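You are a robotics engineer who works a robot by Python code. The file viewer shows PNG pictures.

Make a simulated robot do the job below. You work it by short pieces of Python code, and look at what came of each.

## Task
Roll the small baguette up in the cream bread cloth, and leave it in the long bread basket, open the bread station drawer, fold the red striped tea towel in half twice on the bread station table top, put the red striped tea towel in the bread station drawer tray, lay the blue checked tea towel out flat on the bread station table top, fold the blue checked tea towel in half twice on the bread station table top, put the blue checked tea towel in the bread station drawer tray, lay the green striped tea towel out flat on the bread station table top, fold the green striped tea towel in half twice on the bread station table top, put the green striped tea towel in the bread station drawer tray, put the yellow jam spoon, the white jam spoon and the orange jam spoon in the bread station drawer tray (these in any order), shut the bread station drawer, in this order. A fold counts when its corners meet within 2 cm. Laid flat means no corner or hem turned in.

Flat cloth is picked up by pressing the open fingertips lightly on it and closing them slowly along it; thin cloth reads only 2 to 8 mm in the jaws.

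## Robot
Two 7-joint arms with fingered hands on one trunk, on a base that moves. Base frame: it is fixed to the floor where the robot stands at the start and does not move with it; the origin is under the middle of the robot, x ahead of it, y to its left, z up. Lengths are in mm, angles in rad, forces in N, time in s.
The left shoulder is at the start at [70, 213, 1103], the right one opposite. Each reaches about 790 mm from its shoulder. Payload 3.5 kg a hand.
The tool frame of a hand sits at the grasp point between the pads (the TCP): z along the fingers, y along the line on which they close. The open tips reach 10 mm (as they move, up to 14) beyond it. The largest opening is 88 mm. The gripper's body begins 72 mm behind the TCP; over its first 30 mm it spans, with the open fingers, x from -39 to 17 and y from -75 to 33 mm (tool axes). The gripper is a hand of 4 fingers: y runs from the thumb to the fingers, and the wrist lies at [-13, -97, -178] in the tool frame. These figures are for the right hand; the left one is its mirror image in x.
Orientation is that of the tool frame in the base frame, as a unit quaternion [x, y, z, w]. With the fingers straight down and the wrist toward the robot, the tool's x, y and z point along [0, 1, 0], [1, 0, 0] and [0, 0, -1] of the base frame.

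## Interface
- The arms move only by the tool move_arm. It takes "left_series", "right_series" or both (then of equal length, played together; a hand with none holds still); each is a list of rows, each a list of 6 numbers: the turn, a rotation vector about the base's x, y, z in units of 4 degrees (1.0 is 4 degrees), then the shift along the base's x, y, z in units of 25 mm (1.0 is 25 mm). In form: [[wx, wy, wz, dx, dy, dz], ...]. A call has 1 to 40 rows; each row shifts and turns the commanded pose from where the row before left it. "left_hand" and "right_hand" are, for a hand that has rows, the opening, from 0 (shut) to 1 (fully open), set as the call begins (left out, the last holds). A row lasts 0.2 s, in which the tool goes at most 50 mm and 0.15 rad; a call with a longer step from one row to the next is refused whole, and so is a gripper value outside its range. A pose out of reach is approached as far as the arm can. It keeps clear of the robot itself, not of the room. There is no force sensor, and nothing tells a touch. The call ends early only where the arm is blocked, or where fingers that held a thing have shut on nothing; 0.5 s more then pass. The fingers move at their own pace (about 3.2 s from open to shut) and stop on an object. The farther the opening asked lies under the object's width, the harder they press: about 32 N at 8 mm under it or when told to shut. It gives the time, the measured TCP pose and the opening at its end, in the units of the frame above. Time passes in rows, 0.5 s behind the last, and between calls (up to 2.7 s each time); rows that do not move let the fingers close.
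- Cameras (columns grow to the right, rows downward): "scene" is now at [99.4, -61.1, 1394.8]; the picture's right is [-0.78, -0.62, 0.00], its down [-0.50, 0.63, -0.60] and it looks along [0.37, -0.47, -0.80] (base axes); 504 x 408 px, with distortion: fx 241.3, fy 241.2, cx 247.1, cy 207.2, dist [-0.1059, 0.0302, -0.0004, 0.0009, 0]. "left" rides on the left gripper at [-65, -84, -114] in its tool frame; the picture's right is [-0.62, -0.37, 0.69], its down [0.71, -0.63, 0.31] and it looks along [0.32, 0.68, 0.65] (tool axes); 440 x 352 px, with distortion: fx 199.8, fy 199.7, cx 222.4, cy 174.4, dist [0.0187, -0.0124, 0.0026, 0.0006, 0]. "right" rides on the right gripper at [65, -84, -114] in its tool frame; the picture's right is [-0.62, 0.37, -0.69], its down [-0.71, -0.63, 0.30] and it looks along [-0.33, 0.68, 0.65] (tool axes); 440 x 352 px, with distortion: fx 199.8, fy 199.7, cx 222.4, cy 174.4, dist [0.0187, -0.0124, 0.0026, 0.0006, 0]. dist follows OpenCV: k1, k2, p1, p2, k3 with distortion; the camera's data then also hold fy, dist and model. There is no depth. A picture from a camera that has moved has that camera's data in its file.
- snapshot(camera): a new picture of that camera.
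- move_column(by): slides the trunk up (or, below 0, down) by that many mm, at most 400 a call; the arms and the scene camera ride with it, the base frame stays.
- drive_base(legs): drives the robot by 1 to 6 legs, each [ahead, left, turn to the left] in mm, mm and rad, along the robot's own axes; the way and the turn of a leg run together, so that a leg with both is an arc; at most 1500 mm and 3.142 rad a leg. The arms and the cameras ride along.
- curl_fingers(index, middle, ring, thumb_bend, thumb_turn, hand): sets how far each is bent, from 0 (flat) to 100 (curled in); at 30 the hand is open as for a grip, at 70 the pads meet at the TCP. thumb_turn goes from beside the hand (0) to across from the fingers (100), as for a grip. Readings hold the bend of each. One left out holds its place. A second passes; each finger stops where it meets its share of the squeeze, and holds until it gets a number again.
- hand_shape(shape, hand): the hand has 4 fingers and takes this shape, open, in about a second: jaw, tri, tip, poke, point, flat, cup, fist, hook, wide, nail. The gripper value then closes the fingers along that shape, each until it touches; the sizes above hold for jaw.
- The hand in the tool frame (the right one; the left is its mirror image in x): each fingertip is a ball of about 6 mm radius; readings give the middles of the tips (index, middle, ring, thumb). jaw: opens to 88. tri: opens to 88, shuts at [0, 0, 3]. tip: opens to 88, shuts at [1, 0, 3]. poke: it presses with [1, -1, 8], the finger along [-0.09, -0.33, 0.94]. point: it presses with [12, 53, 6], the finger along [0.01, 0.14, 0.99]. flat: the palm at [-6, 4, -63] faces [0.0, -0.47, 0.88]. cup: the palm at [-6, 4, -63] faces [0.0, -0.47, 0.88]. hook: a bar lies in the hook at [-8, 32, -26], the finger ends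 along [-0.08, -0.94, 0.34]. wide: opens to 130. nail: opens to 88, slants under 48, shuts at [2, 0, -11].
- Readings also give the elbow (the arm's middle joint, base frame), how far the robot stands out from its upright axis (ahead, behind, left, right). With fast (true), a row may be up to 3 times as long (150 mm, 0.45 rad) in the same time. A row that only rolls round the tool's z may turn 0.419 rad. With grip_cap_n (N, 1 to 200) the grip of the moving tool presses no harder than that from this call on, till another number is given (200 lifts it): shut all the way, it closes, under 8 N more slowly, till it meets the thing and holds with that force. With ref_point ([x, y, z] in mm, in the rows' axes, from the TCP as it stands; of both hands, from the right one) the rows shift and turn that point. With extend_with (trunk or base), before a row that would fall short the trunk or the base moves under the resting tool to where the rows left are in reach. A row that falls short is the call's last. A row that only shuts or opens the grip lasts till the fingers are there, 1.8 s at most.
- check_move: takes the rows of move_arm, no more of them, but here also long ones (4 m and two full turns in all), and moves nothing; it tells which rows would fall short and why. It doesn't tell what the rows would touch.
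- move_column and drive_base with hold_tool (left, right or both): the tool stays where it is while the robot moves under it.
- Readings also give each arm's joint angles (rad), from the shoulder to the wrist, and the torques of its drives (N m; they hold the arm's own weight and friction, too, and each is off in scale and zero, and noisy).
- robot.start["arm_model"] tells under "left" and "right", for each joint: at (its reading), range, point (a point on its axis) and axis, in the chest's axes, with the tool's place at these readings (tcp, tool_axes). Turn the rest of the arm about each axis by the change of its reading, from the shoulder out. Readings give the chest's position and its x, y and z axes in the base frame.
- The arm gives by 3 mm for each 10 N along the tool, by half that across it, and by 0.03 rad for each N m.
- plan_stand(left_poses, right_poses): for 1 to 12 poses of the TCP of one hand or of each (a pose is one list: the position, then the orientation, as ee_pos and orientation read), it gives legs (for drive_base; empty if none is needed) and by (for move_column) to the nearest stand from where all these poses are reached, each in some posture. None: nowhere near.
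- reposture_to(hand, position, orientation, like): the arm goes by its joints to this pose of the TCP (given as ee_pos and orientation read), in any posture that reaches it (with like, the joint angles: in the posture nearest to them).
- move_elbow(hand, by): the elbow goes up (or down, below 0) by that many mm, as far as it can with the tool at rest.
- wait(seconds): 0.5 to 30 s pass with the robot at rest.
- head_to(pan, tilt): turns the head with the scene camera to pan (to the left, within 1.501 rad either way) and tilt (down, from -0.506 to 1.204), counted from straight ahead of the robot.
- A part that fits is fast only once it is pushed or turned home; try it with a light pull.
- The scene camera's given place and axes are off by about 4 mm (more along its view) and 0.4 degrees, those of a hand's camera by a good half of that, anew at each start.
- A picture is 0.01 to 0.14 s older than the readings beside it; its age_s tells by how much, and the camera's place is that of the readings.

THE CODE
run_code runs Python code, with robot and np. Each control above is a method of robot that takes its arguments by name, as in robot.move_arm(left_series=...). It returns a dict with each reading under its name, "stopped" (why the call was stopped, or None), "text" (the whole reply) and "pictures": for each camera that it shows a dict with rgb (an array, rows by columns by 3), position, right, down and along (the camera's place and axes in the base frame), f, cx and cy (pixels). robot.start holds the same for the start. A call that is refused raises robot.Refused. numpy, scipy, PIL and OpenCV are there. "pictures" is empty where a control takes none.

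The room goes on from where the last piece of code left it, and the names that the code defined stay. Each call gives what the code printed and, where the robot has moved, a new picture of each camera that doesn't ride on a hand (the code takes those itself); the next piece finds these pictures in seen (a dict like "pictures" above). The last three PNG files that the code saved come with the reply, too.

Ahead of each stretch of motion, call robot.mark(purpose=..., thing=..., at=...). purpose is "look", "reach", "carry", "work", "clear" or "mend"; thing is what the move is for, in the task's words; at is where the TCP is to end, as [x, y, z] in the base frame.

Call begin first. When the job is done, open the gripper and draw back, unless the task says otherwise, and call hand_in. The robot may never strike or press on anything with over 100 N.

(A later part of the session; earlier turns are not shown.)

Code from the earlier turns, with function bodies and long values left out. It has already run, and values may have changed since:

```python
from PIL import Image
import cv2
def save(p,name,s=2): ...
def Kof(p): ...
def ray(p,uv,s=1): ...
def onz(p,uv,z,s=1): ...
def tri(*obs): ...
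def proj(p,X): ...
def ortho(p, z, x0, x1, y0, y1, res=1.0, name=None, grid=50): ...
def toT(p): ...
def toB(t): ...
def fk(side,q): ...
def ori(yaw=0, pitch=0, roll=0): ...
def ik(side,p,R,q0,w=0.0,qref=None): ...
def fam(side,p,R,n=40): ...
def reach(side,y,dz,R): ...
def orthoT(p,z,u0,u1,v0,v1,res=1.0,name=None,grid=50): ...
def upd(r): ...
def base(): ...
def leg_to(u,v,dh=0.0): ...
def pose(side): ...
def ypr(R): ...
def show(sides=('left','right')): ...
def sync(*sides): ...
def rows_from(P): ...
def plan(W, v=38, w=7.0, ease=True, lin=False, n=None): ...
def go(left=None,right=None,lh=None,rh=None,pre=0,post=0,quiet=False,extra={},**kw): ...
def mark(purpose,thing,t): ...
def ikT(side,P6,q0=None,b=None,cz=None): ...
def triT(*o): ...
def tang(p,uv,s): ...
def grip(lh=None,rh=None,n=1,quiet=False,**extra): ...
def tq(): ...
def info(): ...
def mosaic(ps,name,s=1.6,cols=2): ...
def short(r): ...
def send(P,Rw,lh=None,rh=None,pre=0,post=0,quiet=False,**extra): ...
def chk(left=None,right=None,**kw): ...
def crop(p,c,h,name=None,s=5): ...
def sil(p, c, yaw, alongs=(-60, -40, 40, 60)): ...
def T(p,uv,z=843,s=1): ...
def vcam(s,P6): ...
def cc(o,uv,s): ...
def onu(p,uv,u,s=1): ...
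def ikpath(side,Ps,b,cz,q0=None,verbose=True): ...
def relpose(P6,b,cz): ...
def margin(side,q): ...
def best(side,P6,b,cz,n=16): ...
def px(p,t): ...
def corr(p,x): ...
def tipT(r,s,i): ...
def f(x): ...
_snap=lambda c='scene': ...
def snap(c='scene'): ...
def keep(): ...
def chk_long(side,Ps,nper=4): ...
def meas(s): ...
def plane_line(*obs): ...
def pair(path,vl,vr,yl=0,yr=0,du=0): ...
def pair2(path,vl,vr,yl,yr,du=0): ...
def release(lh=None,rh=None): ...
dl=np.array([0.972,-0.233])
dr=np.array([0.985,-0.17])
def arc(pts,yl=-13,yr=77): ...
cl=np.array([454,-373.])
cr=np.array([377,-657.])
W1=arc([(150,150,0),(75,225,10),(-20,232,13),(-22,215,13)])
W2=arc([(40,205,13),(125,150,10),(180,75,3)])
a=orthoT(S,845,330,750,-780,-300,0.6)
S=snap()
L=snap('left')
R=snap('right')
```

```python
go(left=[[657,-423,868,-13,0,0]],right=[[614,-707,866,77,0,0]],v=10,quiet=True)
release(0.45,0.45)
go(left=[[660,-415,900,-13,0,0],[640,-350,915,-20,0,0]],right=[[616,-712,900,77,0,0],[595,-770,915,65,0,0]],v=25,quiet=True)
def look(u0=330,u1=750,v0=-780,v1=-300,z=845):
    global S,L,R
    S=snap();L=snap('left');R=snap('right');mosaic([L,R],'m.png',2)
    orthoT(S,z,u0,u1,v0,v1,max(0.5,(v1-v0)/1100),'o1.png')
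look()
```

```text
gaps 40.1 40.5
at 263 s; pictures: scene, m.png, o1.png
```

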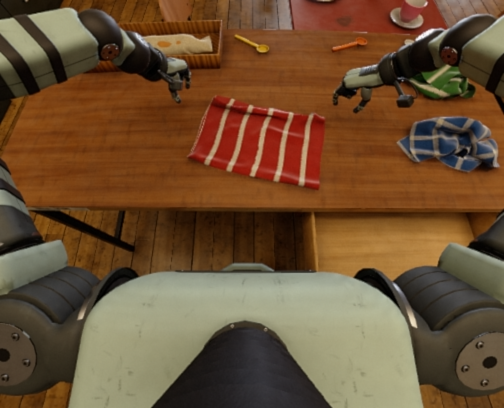

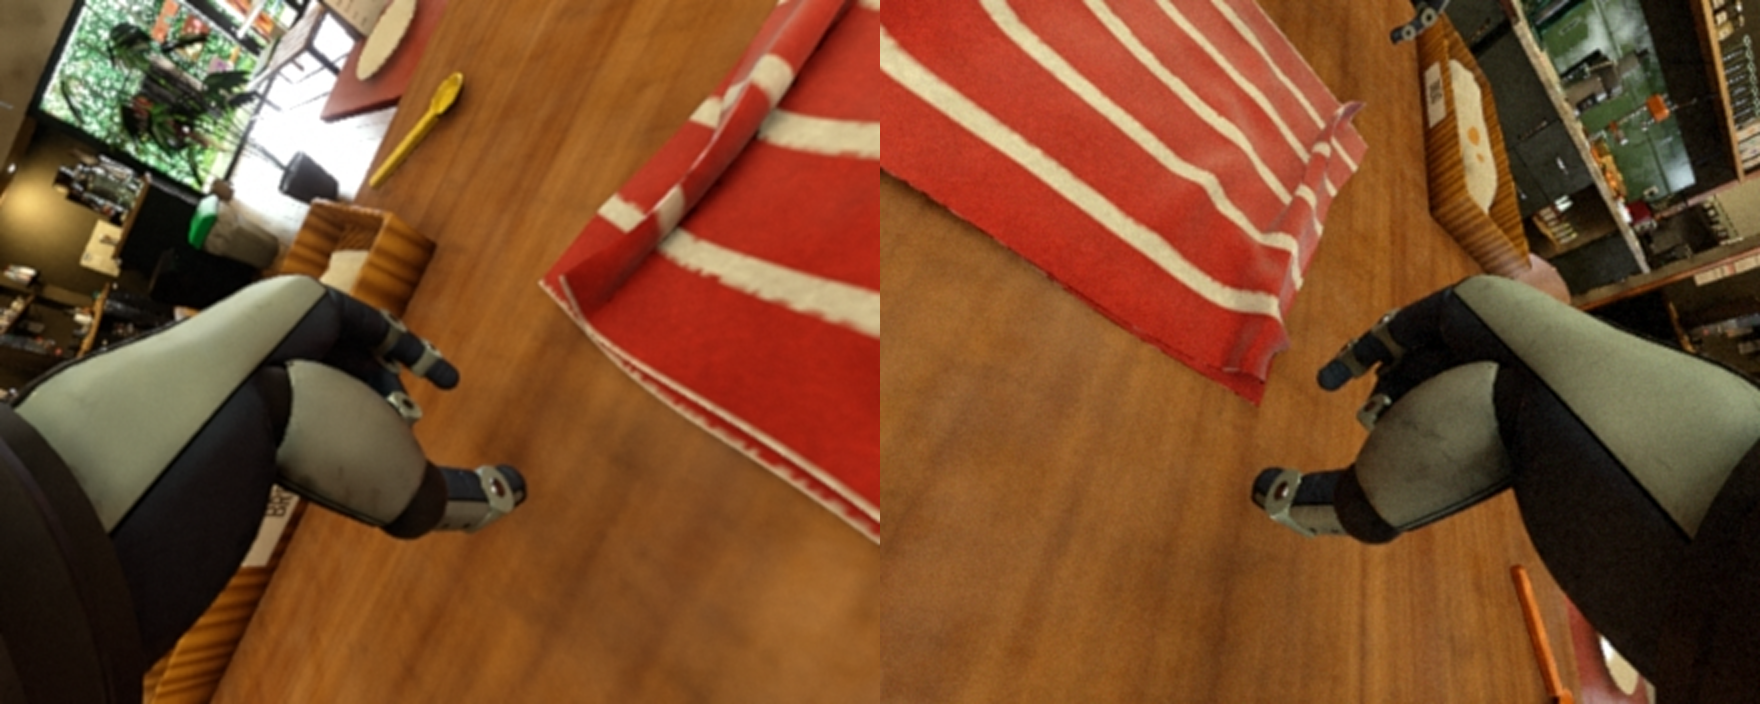

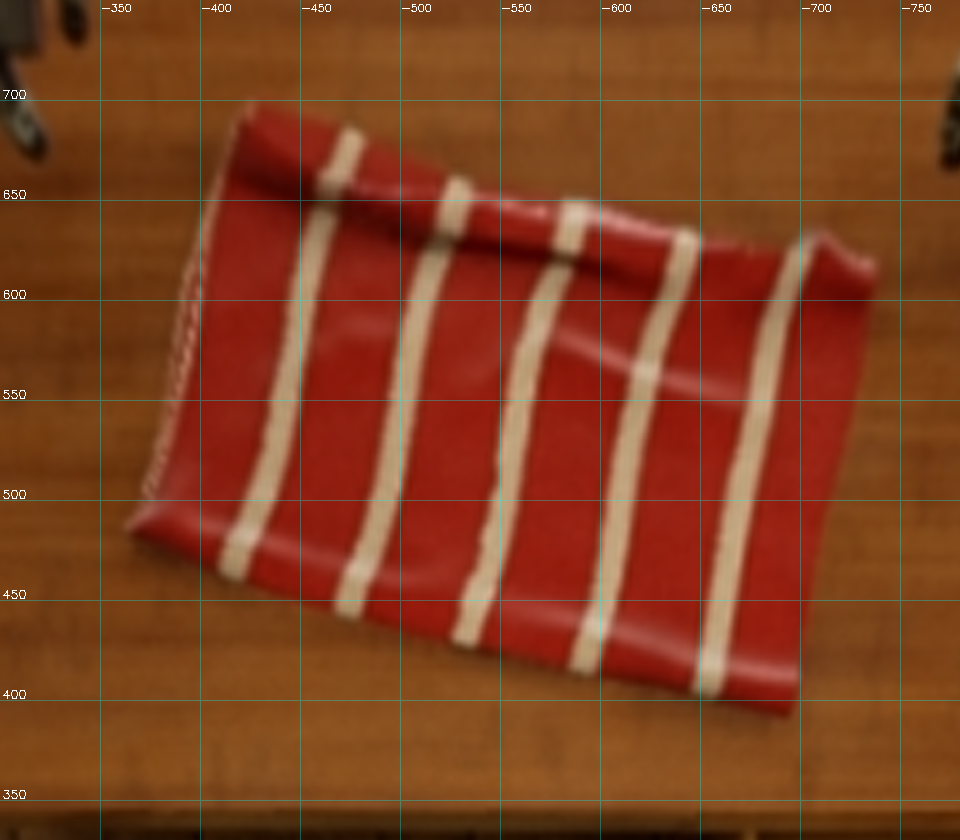

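```python
show()
```

```text
t 263.3 stopped None base [  35.6  -520.34    0.01] chest z 1107.3
  left [ 640. -348.  914.] ypr [-20.2  -0.    0.2] gap 40.1 bend [51.0, 93.0, 95.0, 52.0, 100.0] elbow [ 339. -151. 1203.] q [ 2.02  0.63  1.    1.59  0.73  0.03 -0.93]
  right [ 595.5 -770.8  913.9] ypr [64.7 -0.3  0. ] gap 40.5 bend [52.0, 93.0, 95.0, 50.0, 100.0] elbow [ 305. -935. 1202.] q [ 2.12  0.82  0.77  1.46  0.54 -0.65 -1.77]
at 263 s; pictures: none, as the robot has not moved
```

```python
look(340,760,-800,-300)
Image.fromarray(cv2.resize(S['rgb'],None,fx=2.5,fy=2.5,interpolation=cv2.INTER_CUBIC)).save('s.png')
```

```text
at 263 s; pictures: m.png, o1.png, s.png
```

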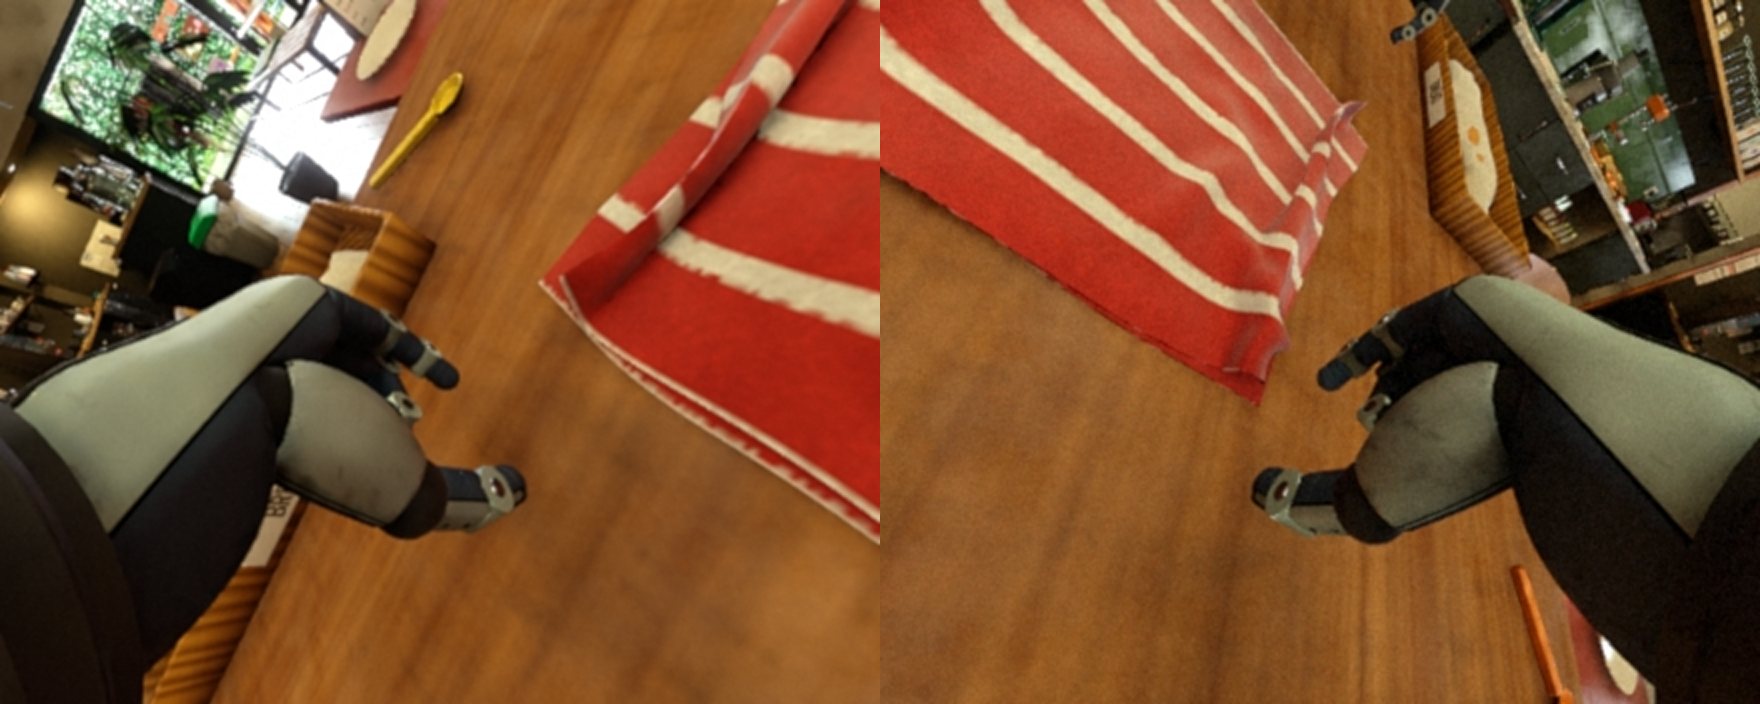

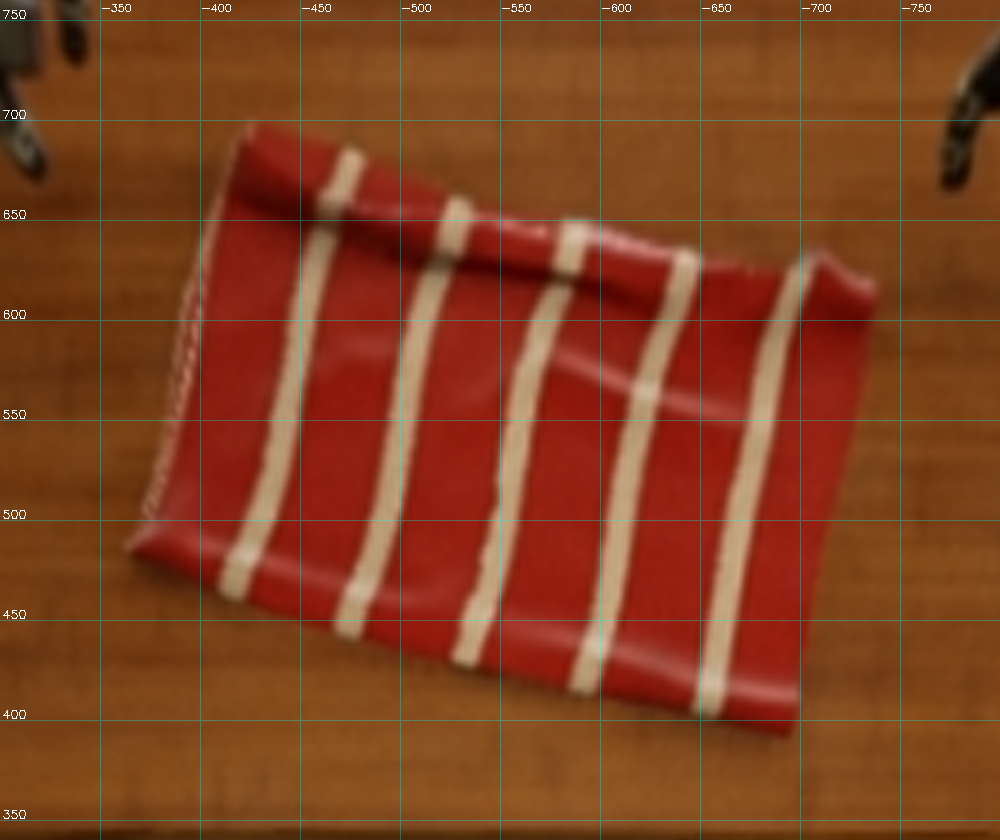

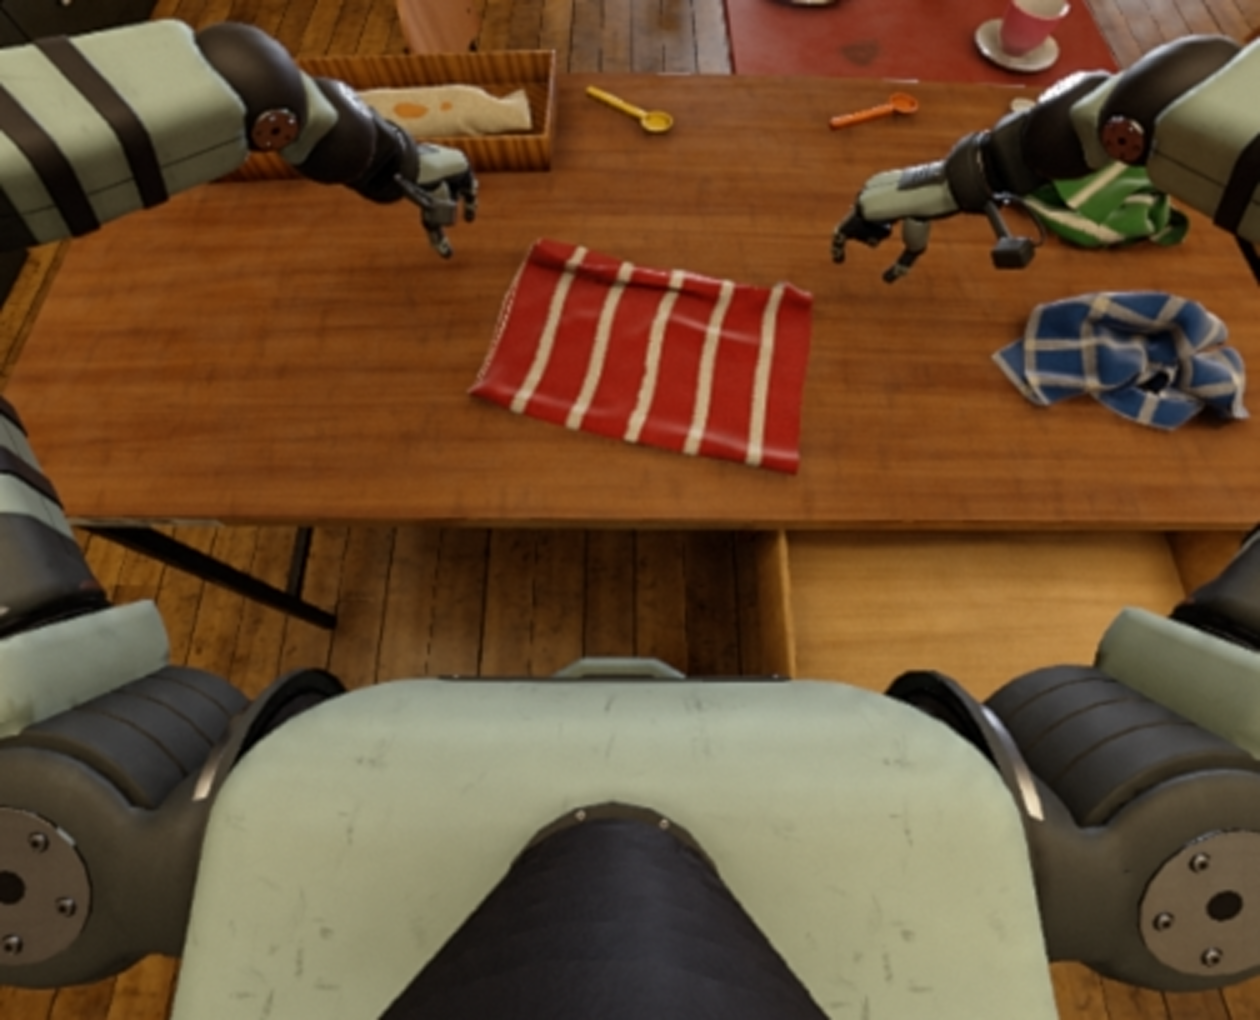

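```python
a,oa=crop(L,(330,90),100,None,5); b,ob=crop(R,(195,125),90,None,6)
Image.fromarray(a).save('a.png'); Image.fromarray(b).save('b.png'); print(oa,ob)
c,oc=crop(S,(265,130),80,'c.png',8);print(oc)
```

```text
(230, 0) (105, 35)
(185, 50)
at 263 s; pictures: a.png, b.png, c.png
```

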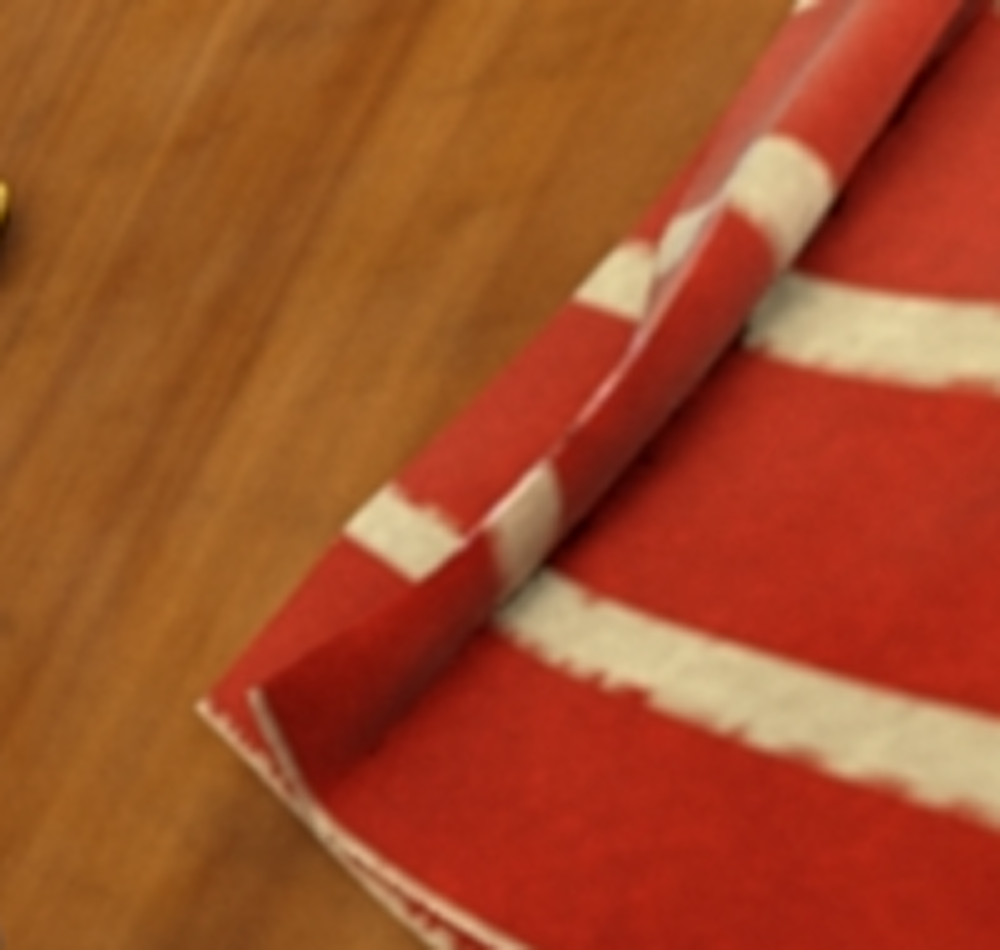

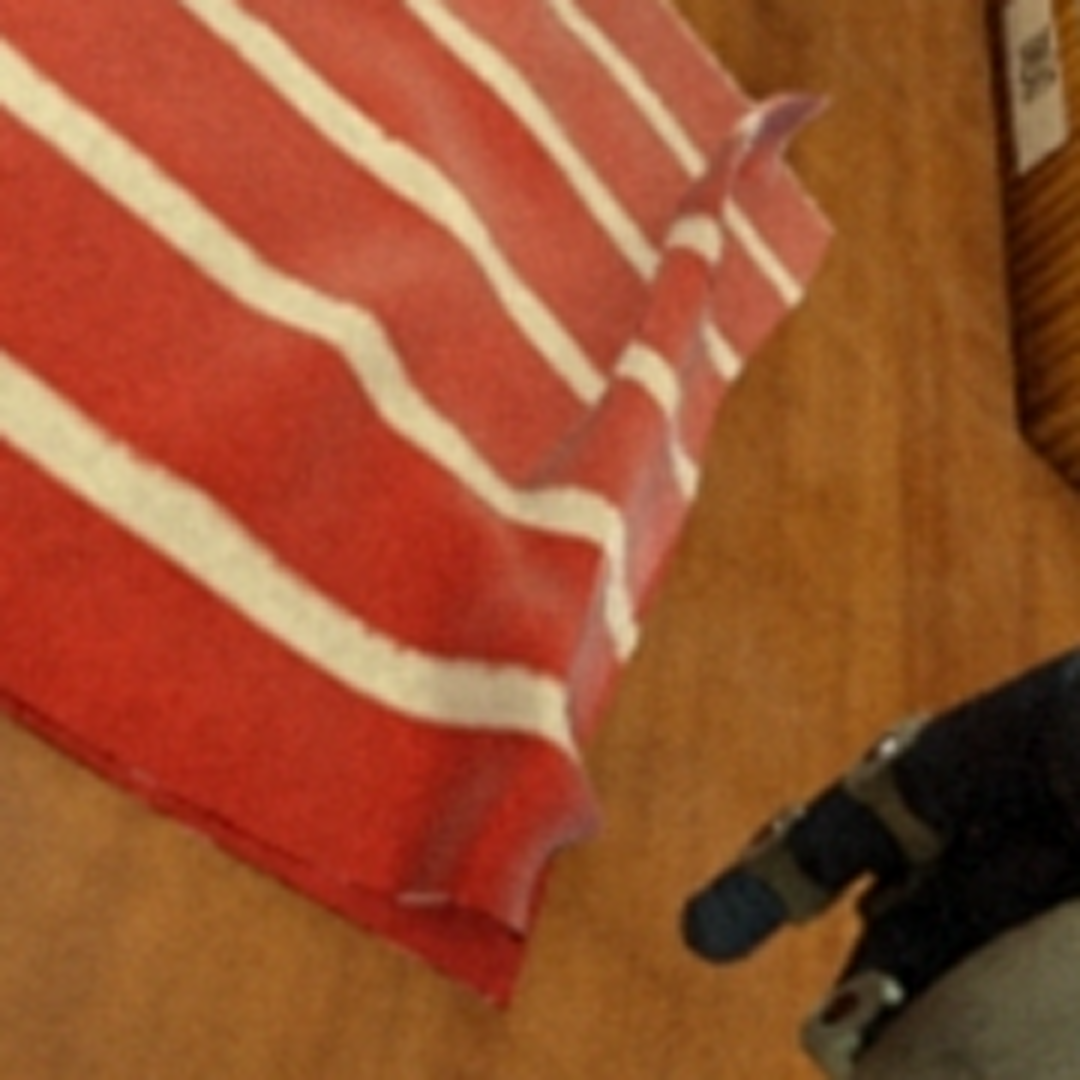

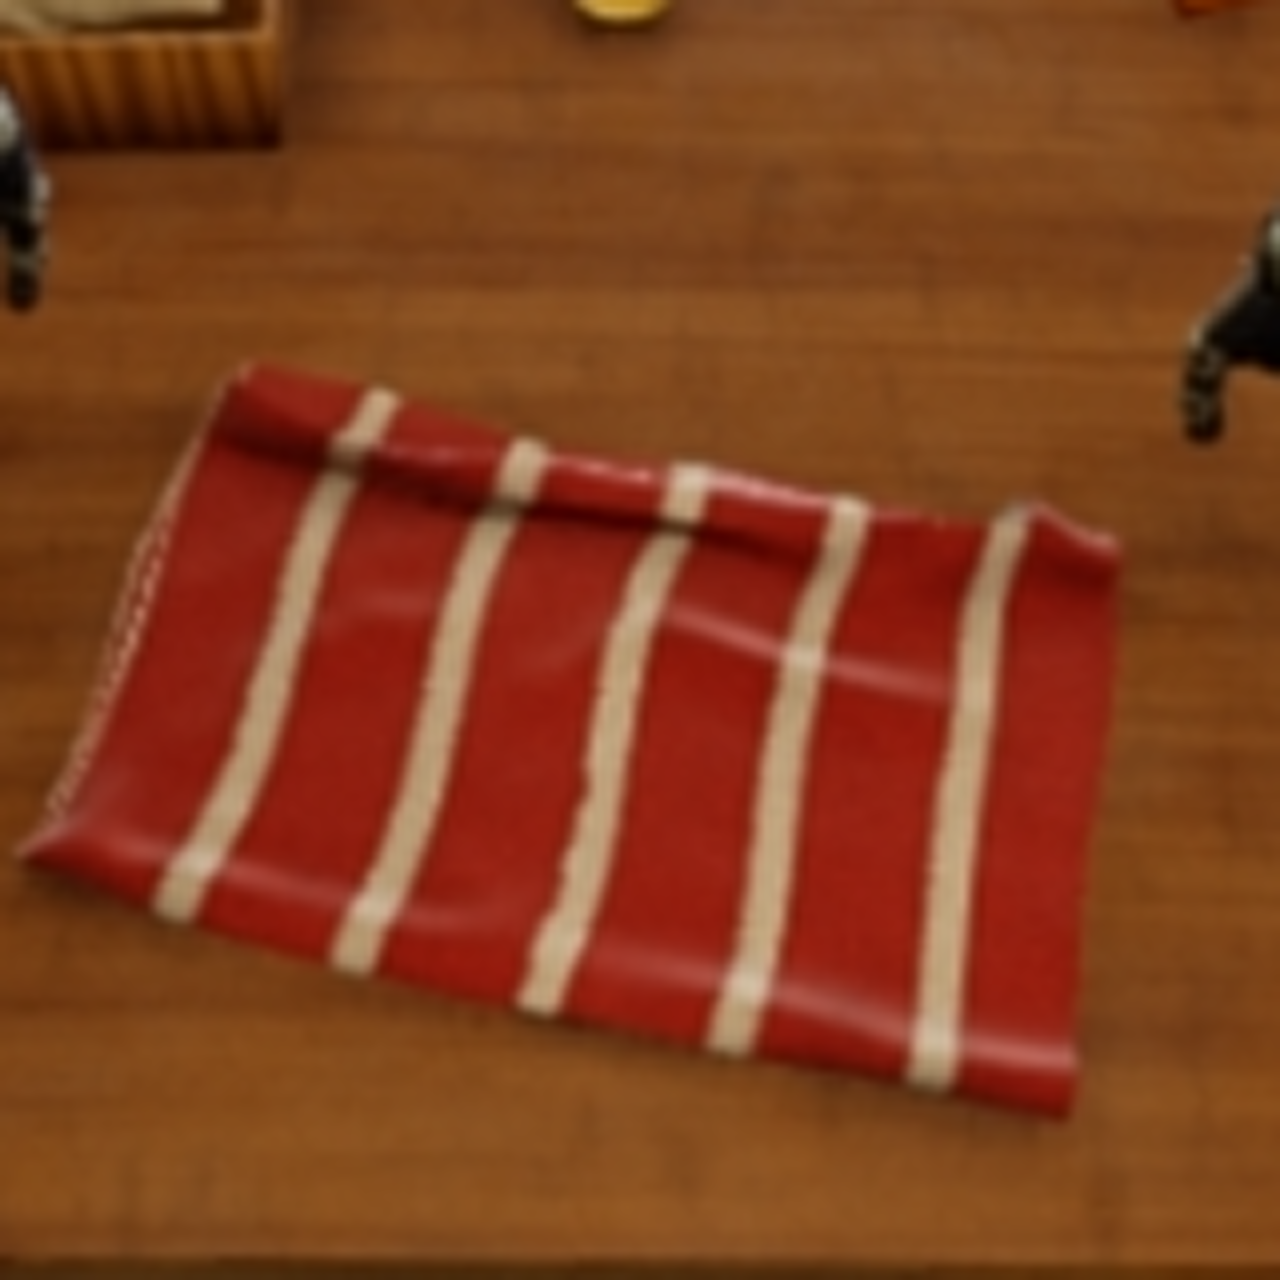

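```python
Lp=[497,-385,895,-15,0,0]; Rp=[412,-682,895,-15,0,0]
ok=chk(left=[Lp],right=[Rp])
if ok:
    mark('mend','red striped tea towel',Rp)
    go(left=[Lp],right=[Rp])
    look(340,760,-800,-300)
```

```text
13 rows: right hand would fall short: row 11, 12, 13 (row 11: joint 4 at its end (1 is at the shoulder); short by 6.0 mm and 0.035 rad; the last pose is in reach with the trunk moved by 100.0 mm; with extend_with the robot looks for a place from which the rows are in reach)
at 263 s; pictures: scene
```

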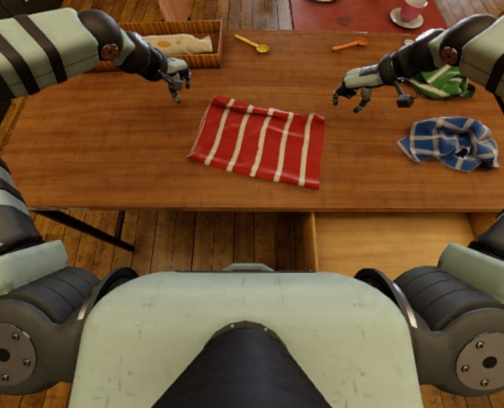

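```python
def mg(side,P,b,cz):
    r=best(side,P,b,cz,n=10); return -1 if r is None else r[0]
u0=690
PL=[[497,-385,895,-15,0,0],[497,-385,850,-15,0,0],[u0+10,-362,1120,0,0,0],[u0-262,-362,868,0,16,0]]
PR=[[412,-682,895,-15,0,0],[412,-682,850,-15,0,0],[u0+10,-678,1120,0,0,0],[u0-262,-678,868,0,16,0]]
for ub in (35,0,-30):
  for cz in (1110,1160,1210,1260):
    b=np.array([ub,-520,0.])
    print(ub,cz,[mg('left',P,b,cz) for P in PL],[mg('right',P,b,cz) for P in PR])
print(base())
```

```text
35 1110 [np.float64(0.28), np.float64(0.29), np.float64(0.46), -1] [-1, -1, np.float64(0.52), -1]
35 1160 [np.float64(0.32), np.float64(0.39), -1, -1] [-1, np.float64(0.08), np.float64(0.22), -1]
35 1210 [np.float64(0.38), np.float64(0.5), np.float64(0.59), np.float64(0.12)] [np.float64(0.09), np.float64(0.21), np.float64(0.64), np.float64(0.14)]
35 1260 [np.float64(0.51), np.float64(0.07), np.float64(0.67), np.float64(0.28)] [np.float64(0.21), np.float64(0.32), np.float64(0.2), np.float64(0.31)]
0 1110 [np.float64(0.41), np.float64(0.45), np.float64(0.34), -1] [np.float64(0.08), np.float64(0.13), np.float64(0.38), -1]
0 1160 [np.float64(0.47), np.float64(0.53), np.float64(0.23), np.float64(0.11)] [np.float64(0.12), np.float64(0.2), np.float64(0.47), np.float64(0.12)]
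0 1210 [np.float64(0.44), np.float64(0.62), np.float64(0.54), np.float64(0.24)] [np.float64(0.22), np.float64(0.32), np.float64(0.53), np.float64(0.25)]
0 1260 [np.float64(0.63), np.float64(0.71), np.float64(0.51), np.float64(0.38)] [np.float64(0.31), np.float64(0.42), np.float64(0.6), np.float64(0.39)]
-30 1110 [np.float64(0.56), np.float64(0.58), -1, np.float64(0.13)] [np.float64(0.18), np.float64(0.22), -1, np.float64(0.13)]
-30 1160 [np.float64(0.58), np.float64(0.63), np.float64(0.33), np.float64(0.22)] [np.float64(0.24), np.float64(0.29), np.float64(0.26), np.float64(0.2)]
-30 1210 [np.float64(0.65), np.float64(0.74), np.float64(0.38), np.float64(0.31)] [np.float64(0.33), np.float64(0.41), np.float64(0.39), np.float64(0.32)]
-30 1260 [np.float64(0.32), np.float64(0.85), np.float64(0.44), np.float64(0.45)] [np.float64(0.42), np.float64(0.55), np.float64(0.44), np.float64(0.47)]
(np.float64(35.6016889101455), np.float64(-520.338793236431), 0.011999999999999983)
at 263 s; pictures: none, as the robot has not moved
```

```python
def mg(side,P,b,cz):
    r=best(side,P,b,cz,n=14); return -1 if r is None else float(r[0])
b=np.array([35,-520,0.])
for cz in (1160,1240):
  for side,yaw in (('left',-90),('right',90)):
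    for u in (400,420,600,640):
      print(cz,side,u,[[mg(side,[u,v,z,yaw,0,0],b,cz) for v in (-360,-440,-520,-600,-680)] for z in (850,1020)])
```

```text
1160 left 400 [[0.41, 0.41, 0.49, 0.61, 0.47], [0.32, 0.28, 0.36, 0.53, 0.48]]
1160 left 420 [[0.5, 0.47, 0.56, 0.7, 0.45], [0.37, 0.39, 0.43, 0.61, 0.47]]
1160 left 600 [[0.87, 0.73, 0.59, 0.33, -1], [0.82, 0.79, 0.56, 0.38, 0.1]]
1160 left 640 [[0.72, 0.6, 0.4, -1, -1], [0.76, 0.62, 0.43, 0.24, -1]]
1160 right 400 [[0.46, 0.63, 0.46, 0.39, 0.42], [0.47, -1, 0.36, 0.29, 0.32]]
1160 right 420 [[0.39, 0.68, 0.55, 0.48, 0.49], [0.45, 0.61, 0.44, 0.36, 0.4]]
1160 right 600 [[-1, 0.33, 0.58, 0.77, 0.89], [0.08, 0.38, 0.61, 0.73, 0.85]]
1160 right 640 [[-1, -1, 0.41, 0.6, 0.71], [-1, 0.23, 0.45, 0.62, 0.76]]
1240 left 400 [[0.59, 0.59, 0.62, 0.69, 0.46], [0.32, 0.31, 0.37, 0.54, 0.47]]
1240 left 420 [[0.55, 0.62, 0.7, 0.7, 0.43], [0.39, 0.4, 0.48, 0.59, 0.46]]
1240 left 600 [[0.78, 0.67, 0.48, 0.22, -1], [0.4, 0.68, 0.63, 0.37, 0.09]]
1240 left 640 [[0.41, 0.34, -1, -1, -1], [0.78, 0.65, 0.47, 0.23, -1]]
1240 right 400 [[0.43, 0.69, 0.65, 0.59, 0.56], [0.46, 0.52, 0.39, 0.32, 0.32]]
1240 right 420 [[0.42, 0.59, 0.7, 0.66, 0.64], [0.44, 0.61, 0.45, 0.36, 0.4]]
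1240 right 600 [[-1, 0.21, 0.48, 0.68, 0.77], [0.09, 0.38, 0.62, 0.8, 0.77]]
1240 right 640 [[-1, -1, -1, 0.4, 0.4], [-1, 0.22, 0.44, 0.62, 0.77]]
at 263 s; pictures: none, as the robot has not moved
```

```python
mark('mend','red striped tea towel',Rp)
upd(robot.move_column(by=120,hold_tool='both')); sync(); show()
ok=chk(left=[Lp],right=[Rp])
if ok:
    go(left=[Lp],right=[Rp])
    look(340,760,-800,-300)
```

```text
t 265.8 stopped None base [  35.7  -520.32    0.01] chest z 1227.2
  left [ 640.  -348.3  913.2] ypr [-20.2  -0.    0.2] gap 40.1 bend [51.0, 93.0, 95.0, 52.0, 100.0] elbow [ 361. -159. 1258.] q [ 1.76  0.6   0.94  1.51  0.5   0.18 -1.01]
  right [ 594.9 -770.2  913.9] ypr [64.9 -0.4  0. ] gap 40.5 bend [52.0, 93.0, 95.0, 50.0, 100.0] elbow [ 329. -928. 1259.] q [ 1.81  0.8   0.78  1.38  0.35 -0.53 -1.84]
13 rows: every row is in reach
t 268.9 stopped None base [  35.6  -520.34    0.01] chest z 1226.1
  left [ 496.9 -384.9  896.4] ypr [-15.2   0.3  -0. ] gap 40.1 bend [51.0, 93.0, 95.0, 52.0, 100.0] elbow [ 347. -137. 1258.] q [ 1.78  0.68  0.91  2.12  0.65  0.68 -0.65]
  right [ 412.6 -682.6  895.9] ypr [-15.    0.3  -0.3] gap 40.5 bend [52.0, 93.0, 95.0, 50.0, 100.0] elbow [ 398. -770. 1281.] q [1.83 0.2  0.77 2.4  1.41 0.78 0.98]
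   err left [-0.1  0.1  1.4 -0.2  0.3 -0. ]
   err right [ 0.6 -0.6  0.9  0.   0.3 -0.3]
at 269 s; pictures: scene, m.png, o1.png
```

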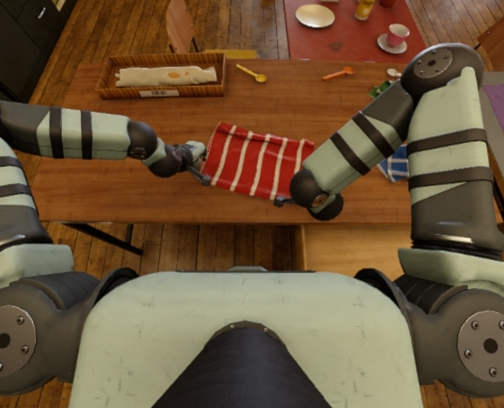

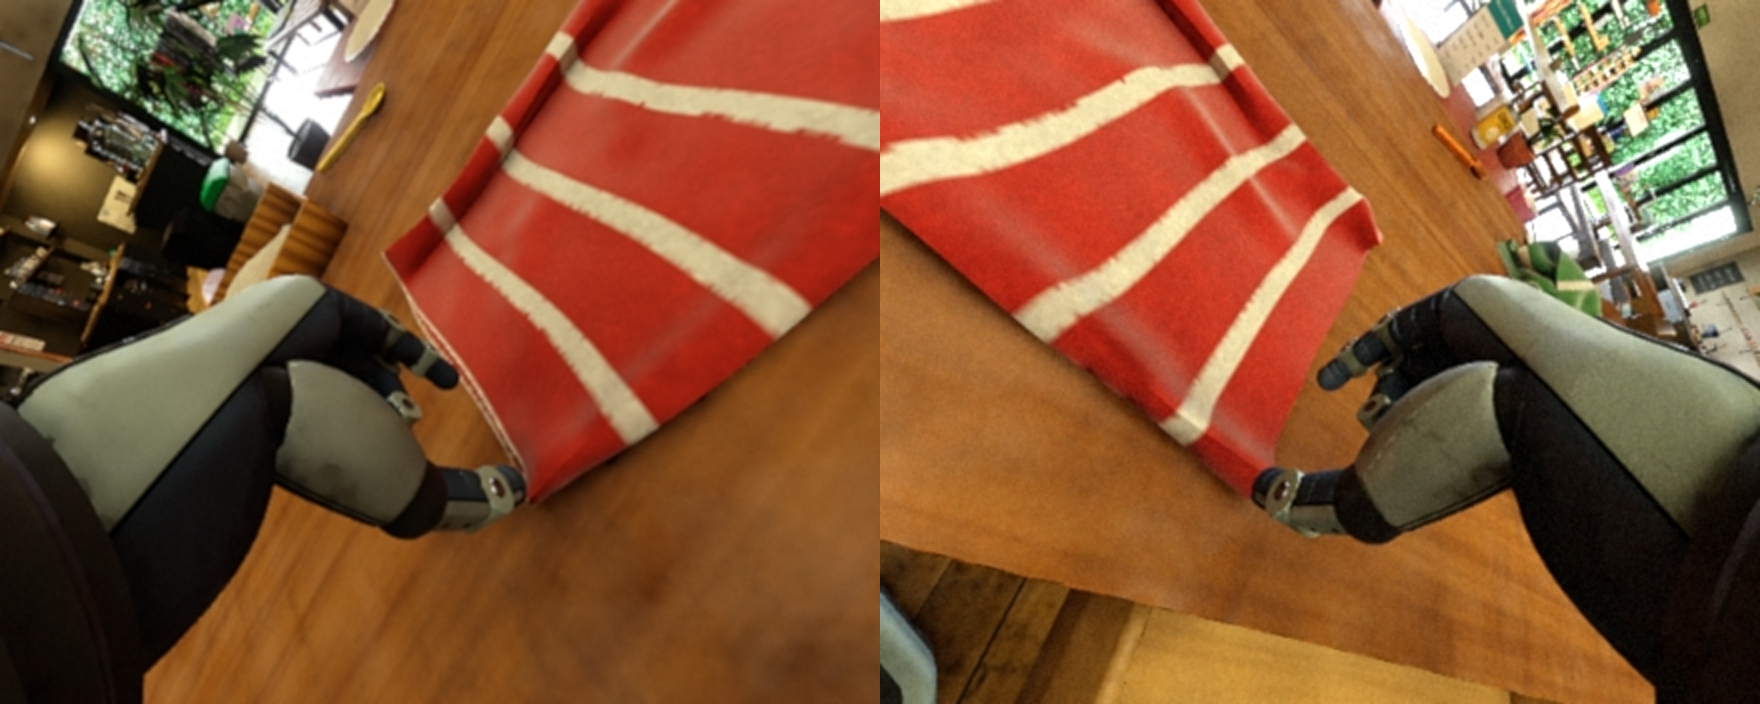

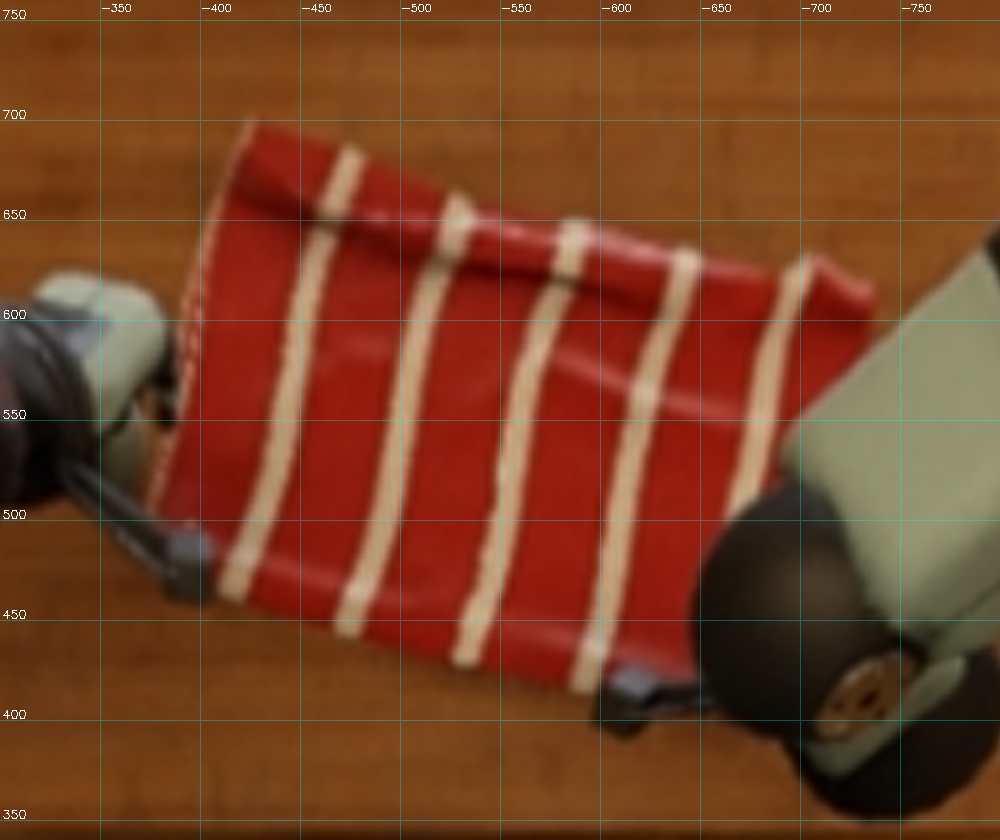

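```python
a,oa=crop(L,(290,210),70,None,7); b_,ob=crop(R,(150,210),70,None,7)
Image.fromarray(np.hstack([a,b_])).save('a.png'); print(oa,ob)
for z in (843,853,863):
    print(z,'L corner',T(L,(530,502),z,2),'s1',T(L,(642,436),z,2),'s2',T(L,(793,322),z,2),'| R s5',T(R,(310,437),z,2),'s4',T(R,(155,330),z,2))
c,oc=crop(S,(245,175),60,'c.png',10);print(oc)
```

```text
(220, 140) (80, 140)
843 L corner [ 485.5 -361.   843. ] s1 [ 461.9 -414.1  843. ] s2 [ 443.  -474.4  843. ] | R s5 [ 407.  -663.2  843. ] s4 [ 417.3 -593.2  843. ]
853 L corner [ 480.3 -364.9  853. ] s1 [ 458.1 -414.8  853. ] s2 [ 440.3 -471.5  853. ] | R s5 [ 403.4 -659.2  853. ] s4 [ 413.1 -593.4  853. ]
863 L corner [ 475.1 -368.7  863. ] s1 [ 454.3 -415.5  863. ] s2 [ 437.6 -468.5  863. ] | R s5 [ 399.9 -655.3  863. ] s4 [ 408.9 -593.7  863. ]
(185, 115)
at 269 s; pictures: a.png, c.png
```

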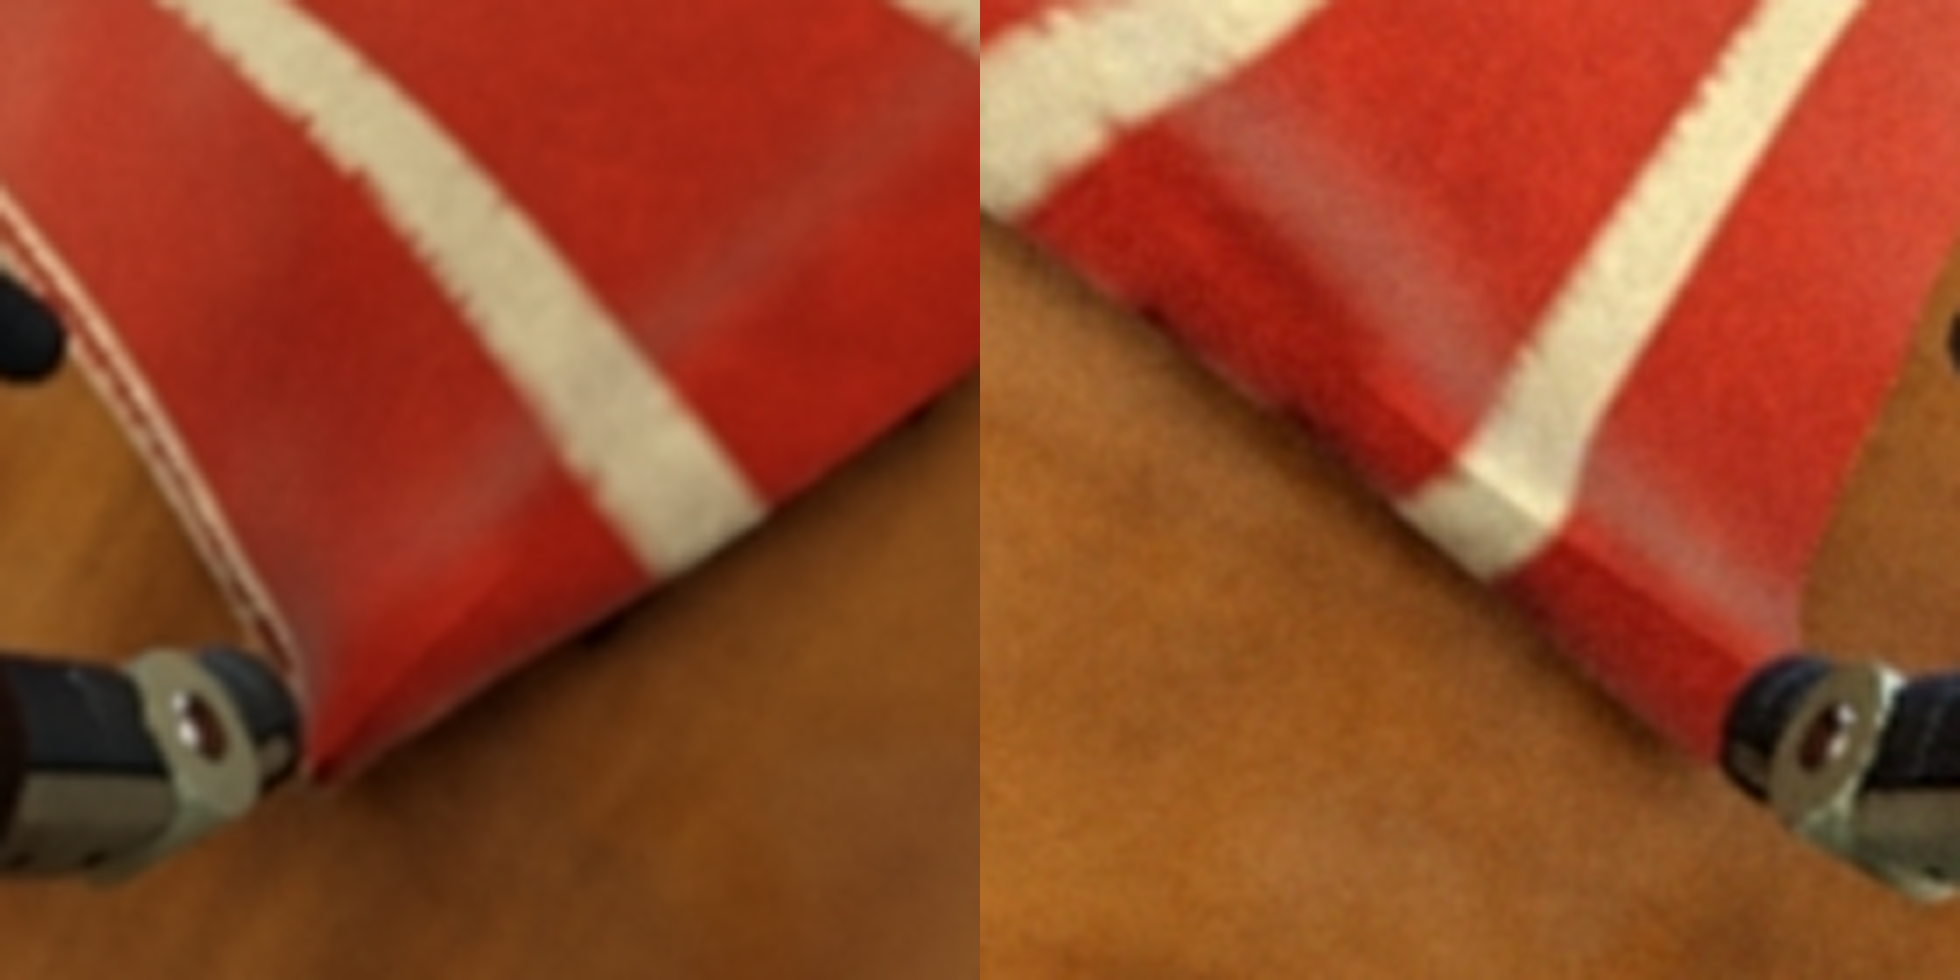

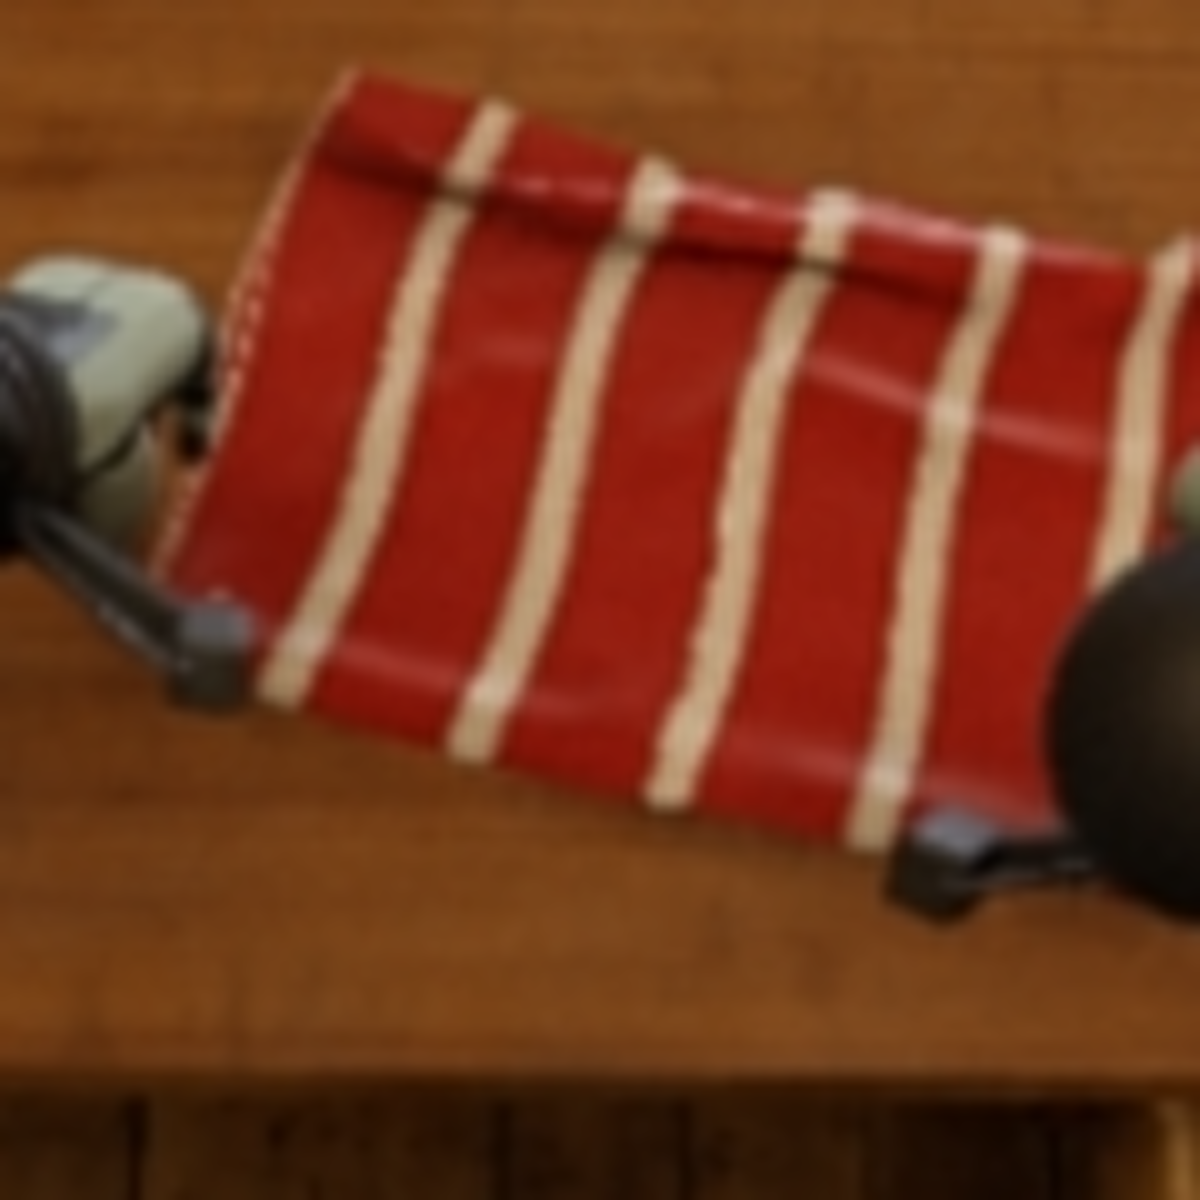

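```python
print('s1',triT((S,cc(oc,(280,702),10),1),(L,cc(oa,(712,548),7),1)))
print('s2',triT((S,cc(oc,(470,759),10),1),(L,(793,322),2)))
print('s4',triT((S,cc(oc,(872,850),10),1),(R,(155,330),2)))
# ortho views from the hand cameras at a few heights
o1=orthoT(L,858,400,720,-560,-330,0.5); o2=orthoT(R,858,360,680,-770,-540,0.5)
Image.fromarray(np.hstack([o1,o2])).save('a.png')
```

```text
s1 (array([ 463.3, -414.6,  839.7]), [0.7, 0.7])
s2 (array([ 442.4, -473.8,  845.2]), [0.0, 0.0])
s4 (array([ 417.6, -593. ,  839. ]), [1.3, 1.3])
at 269 s; pictures: a.png
```

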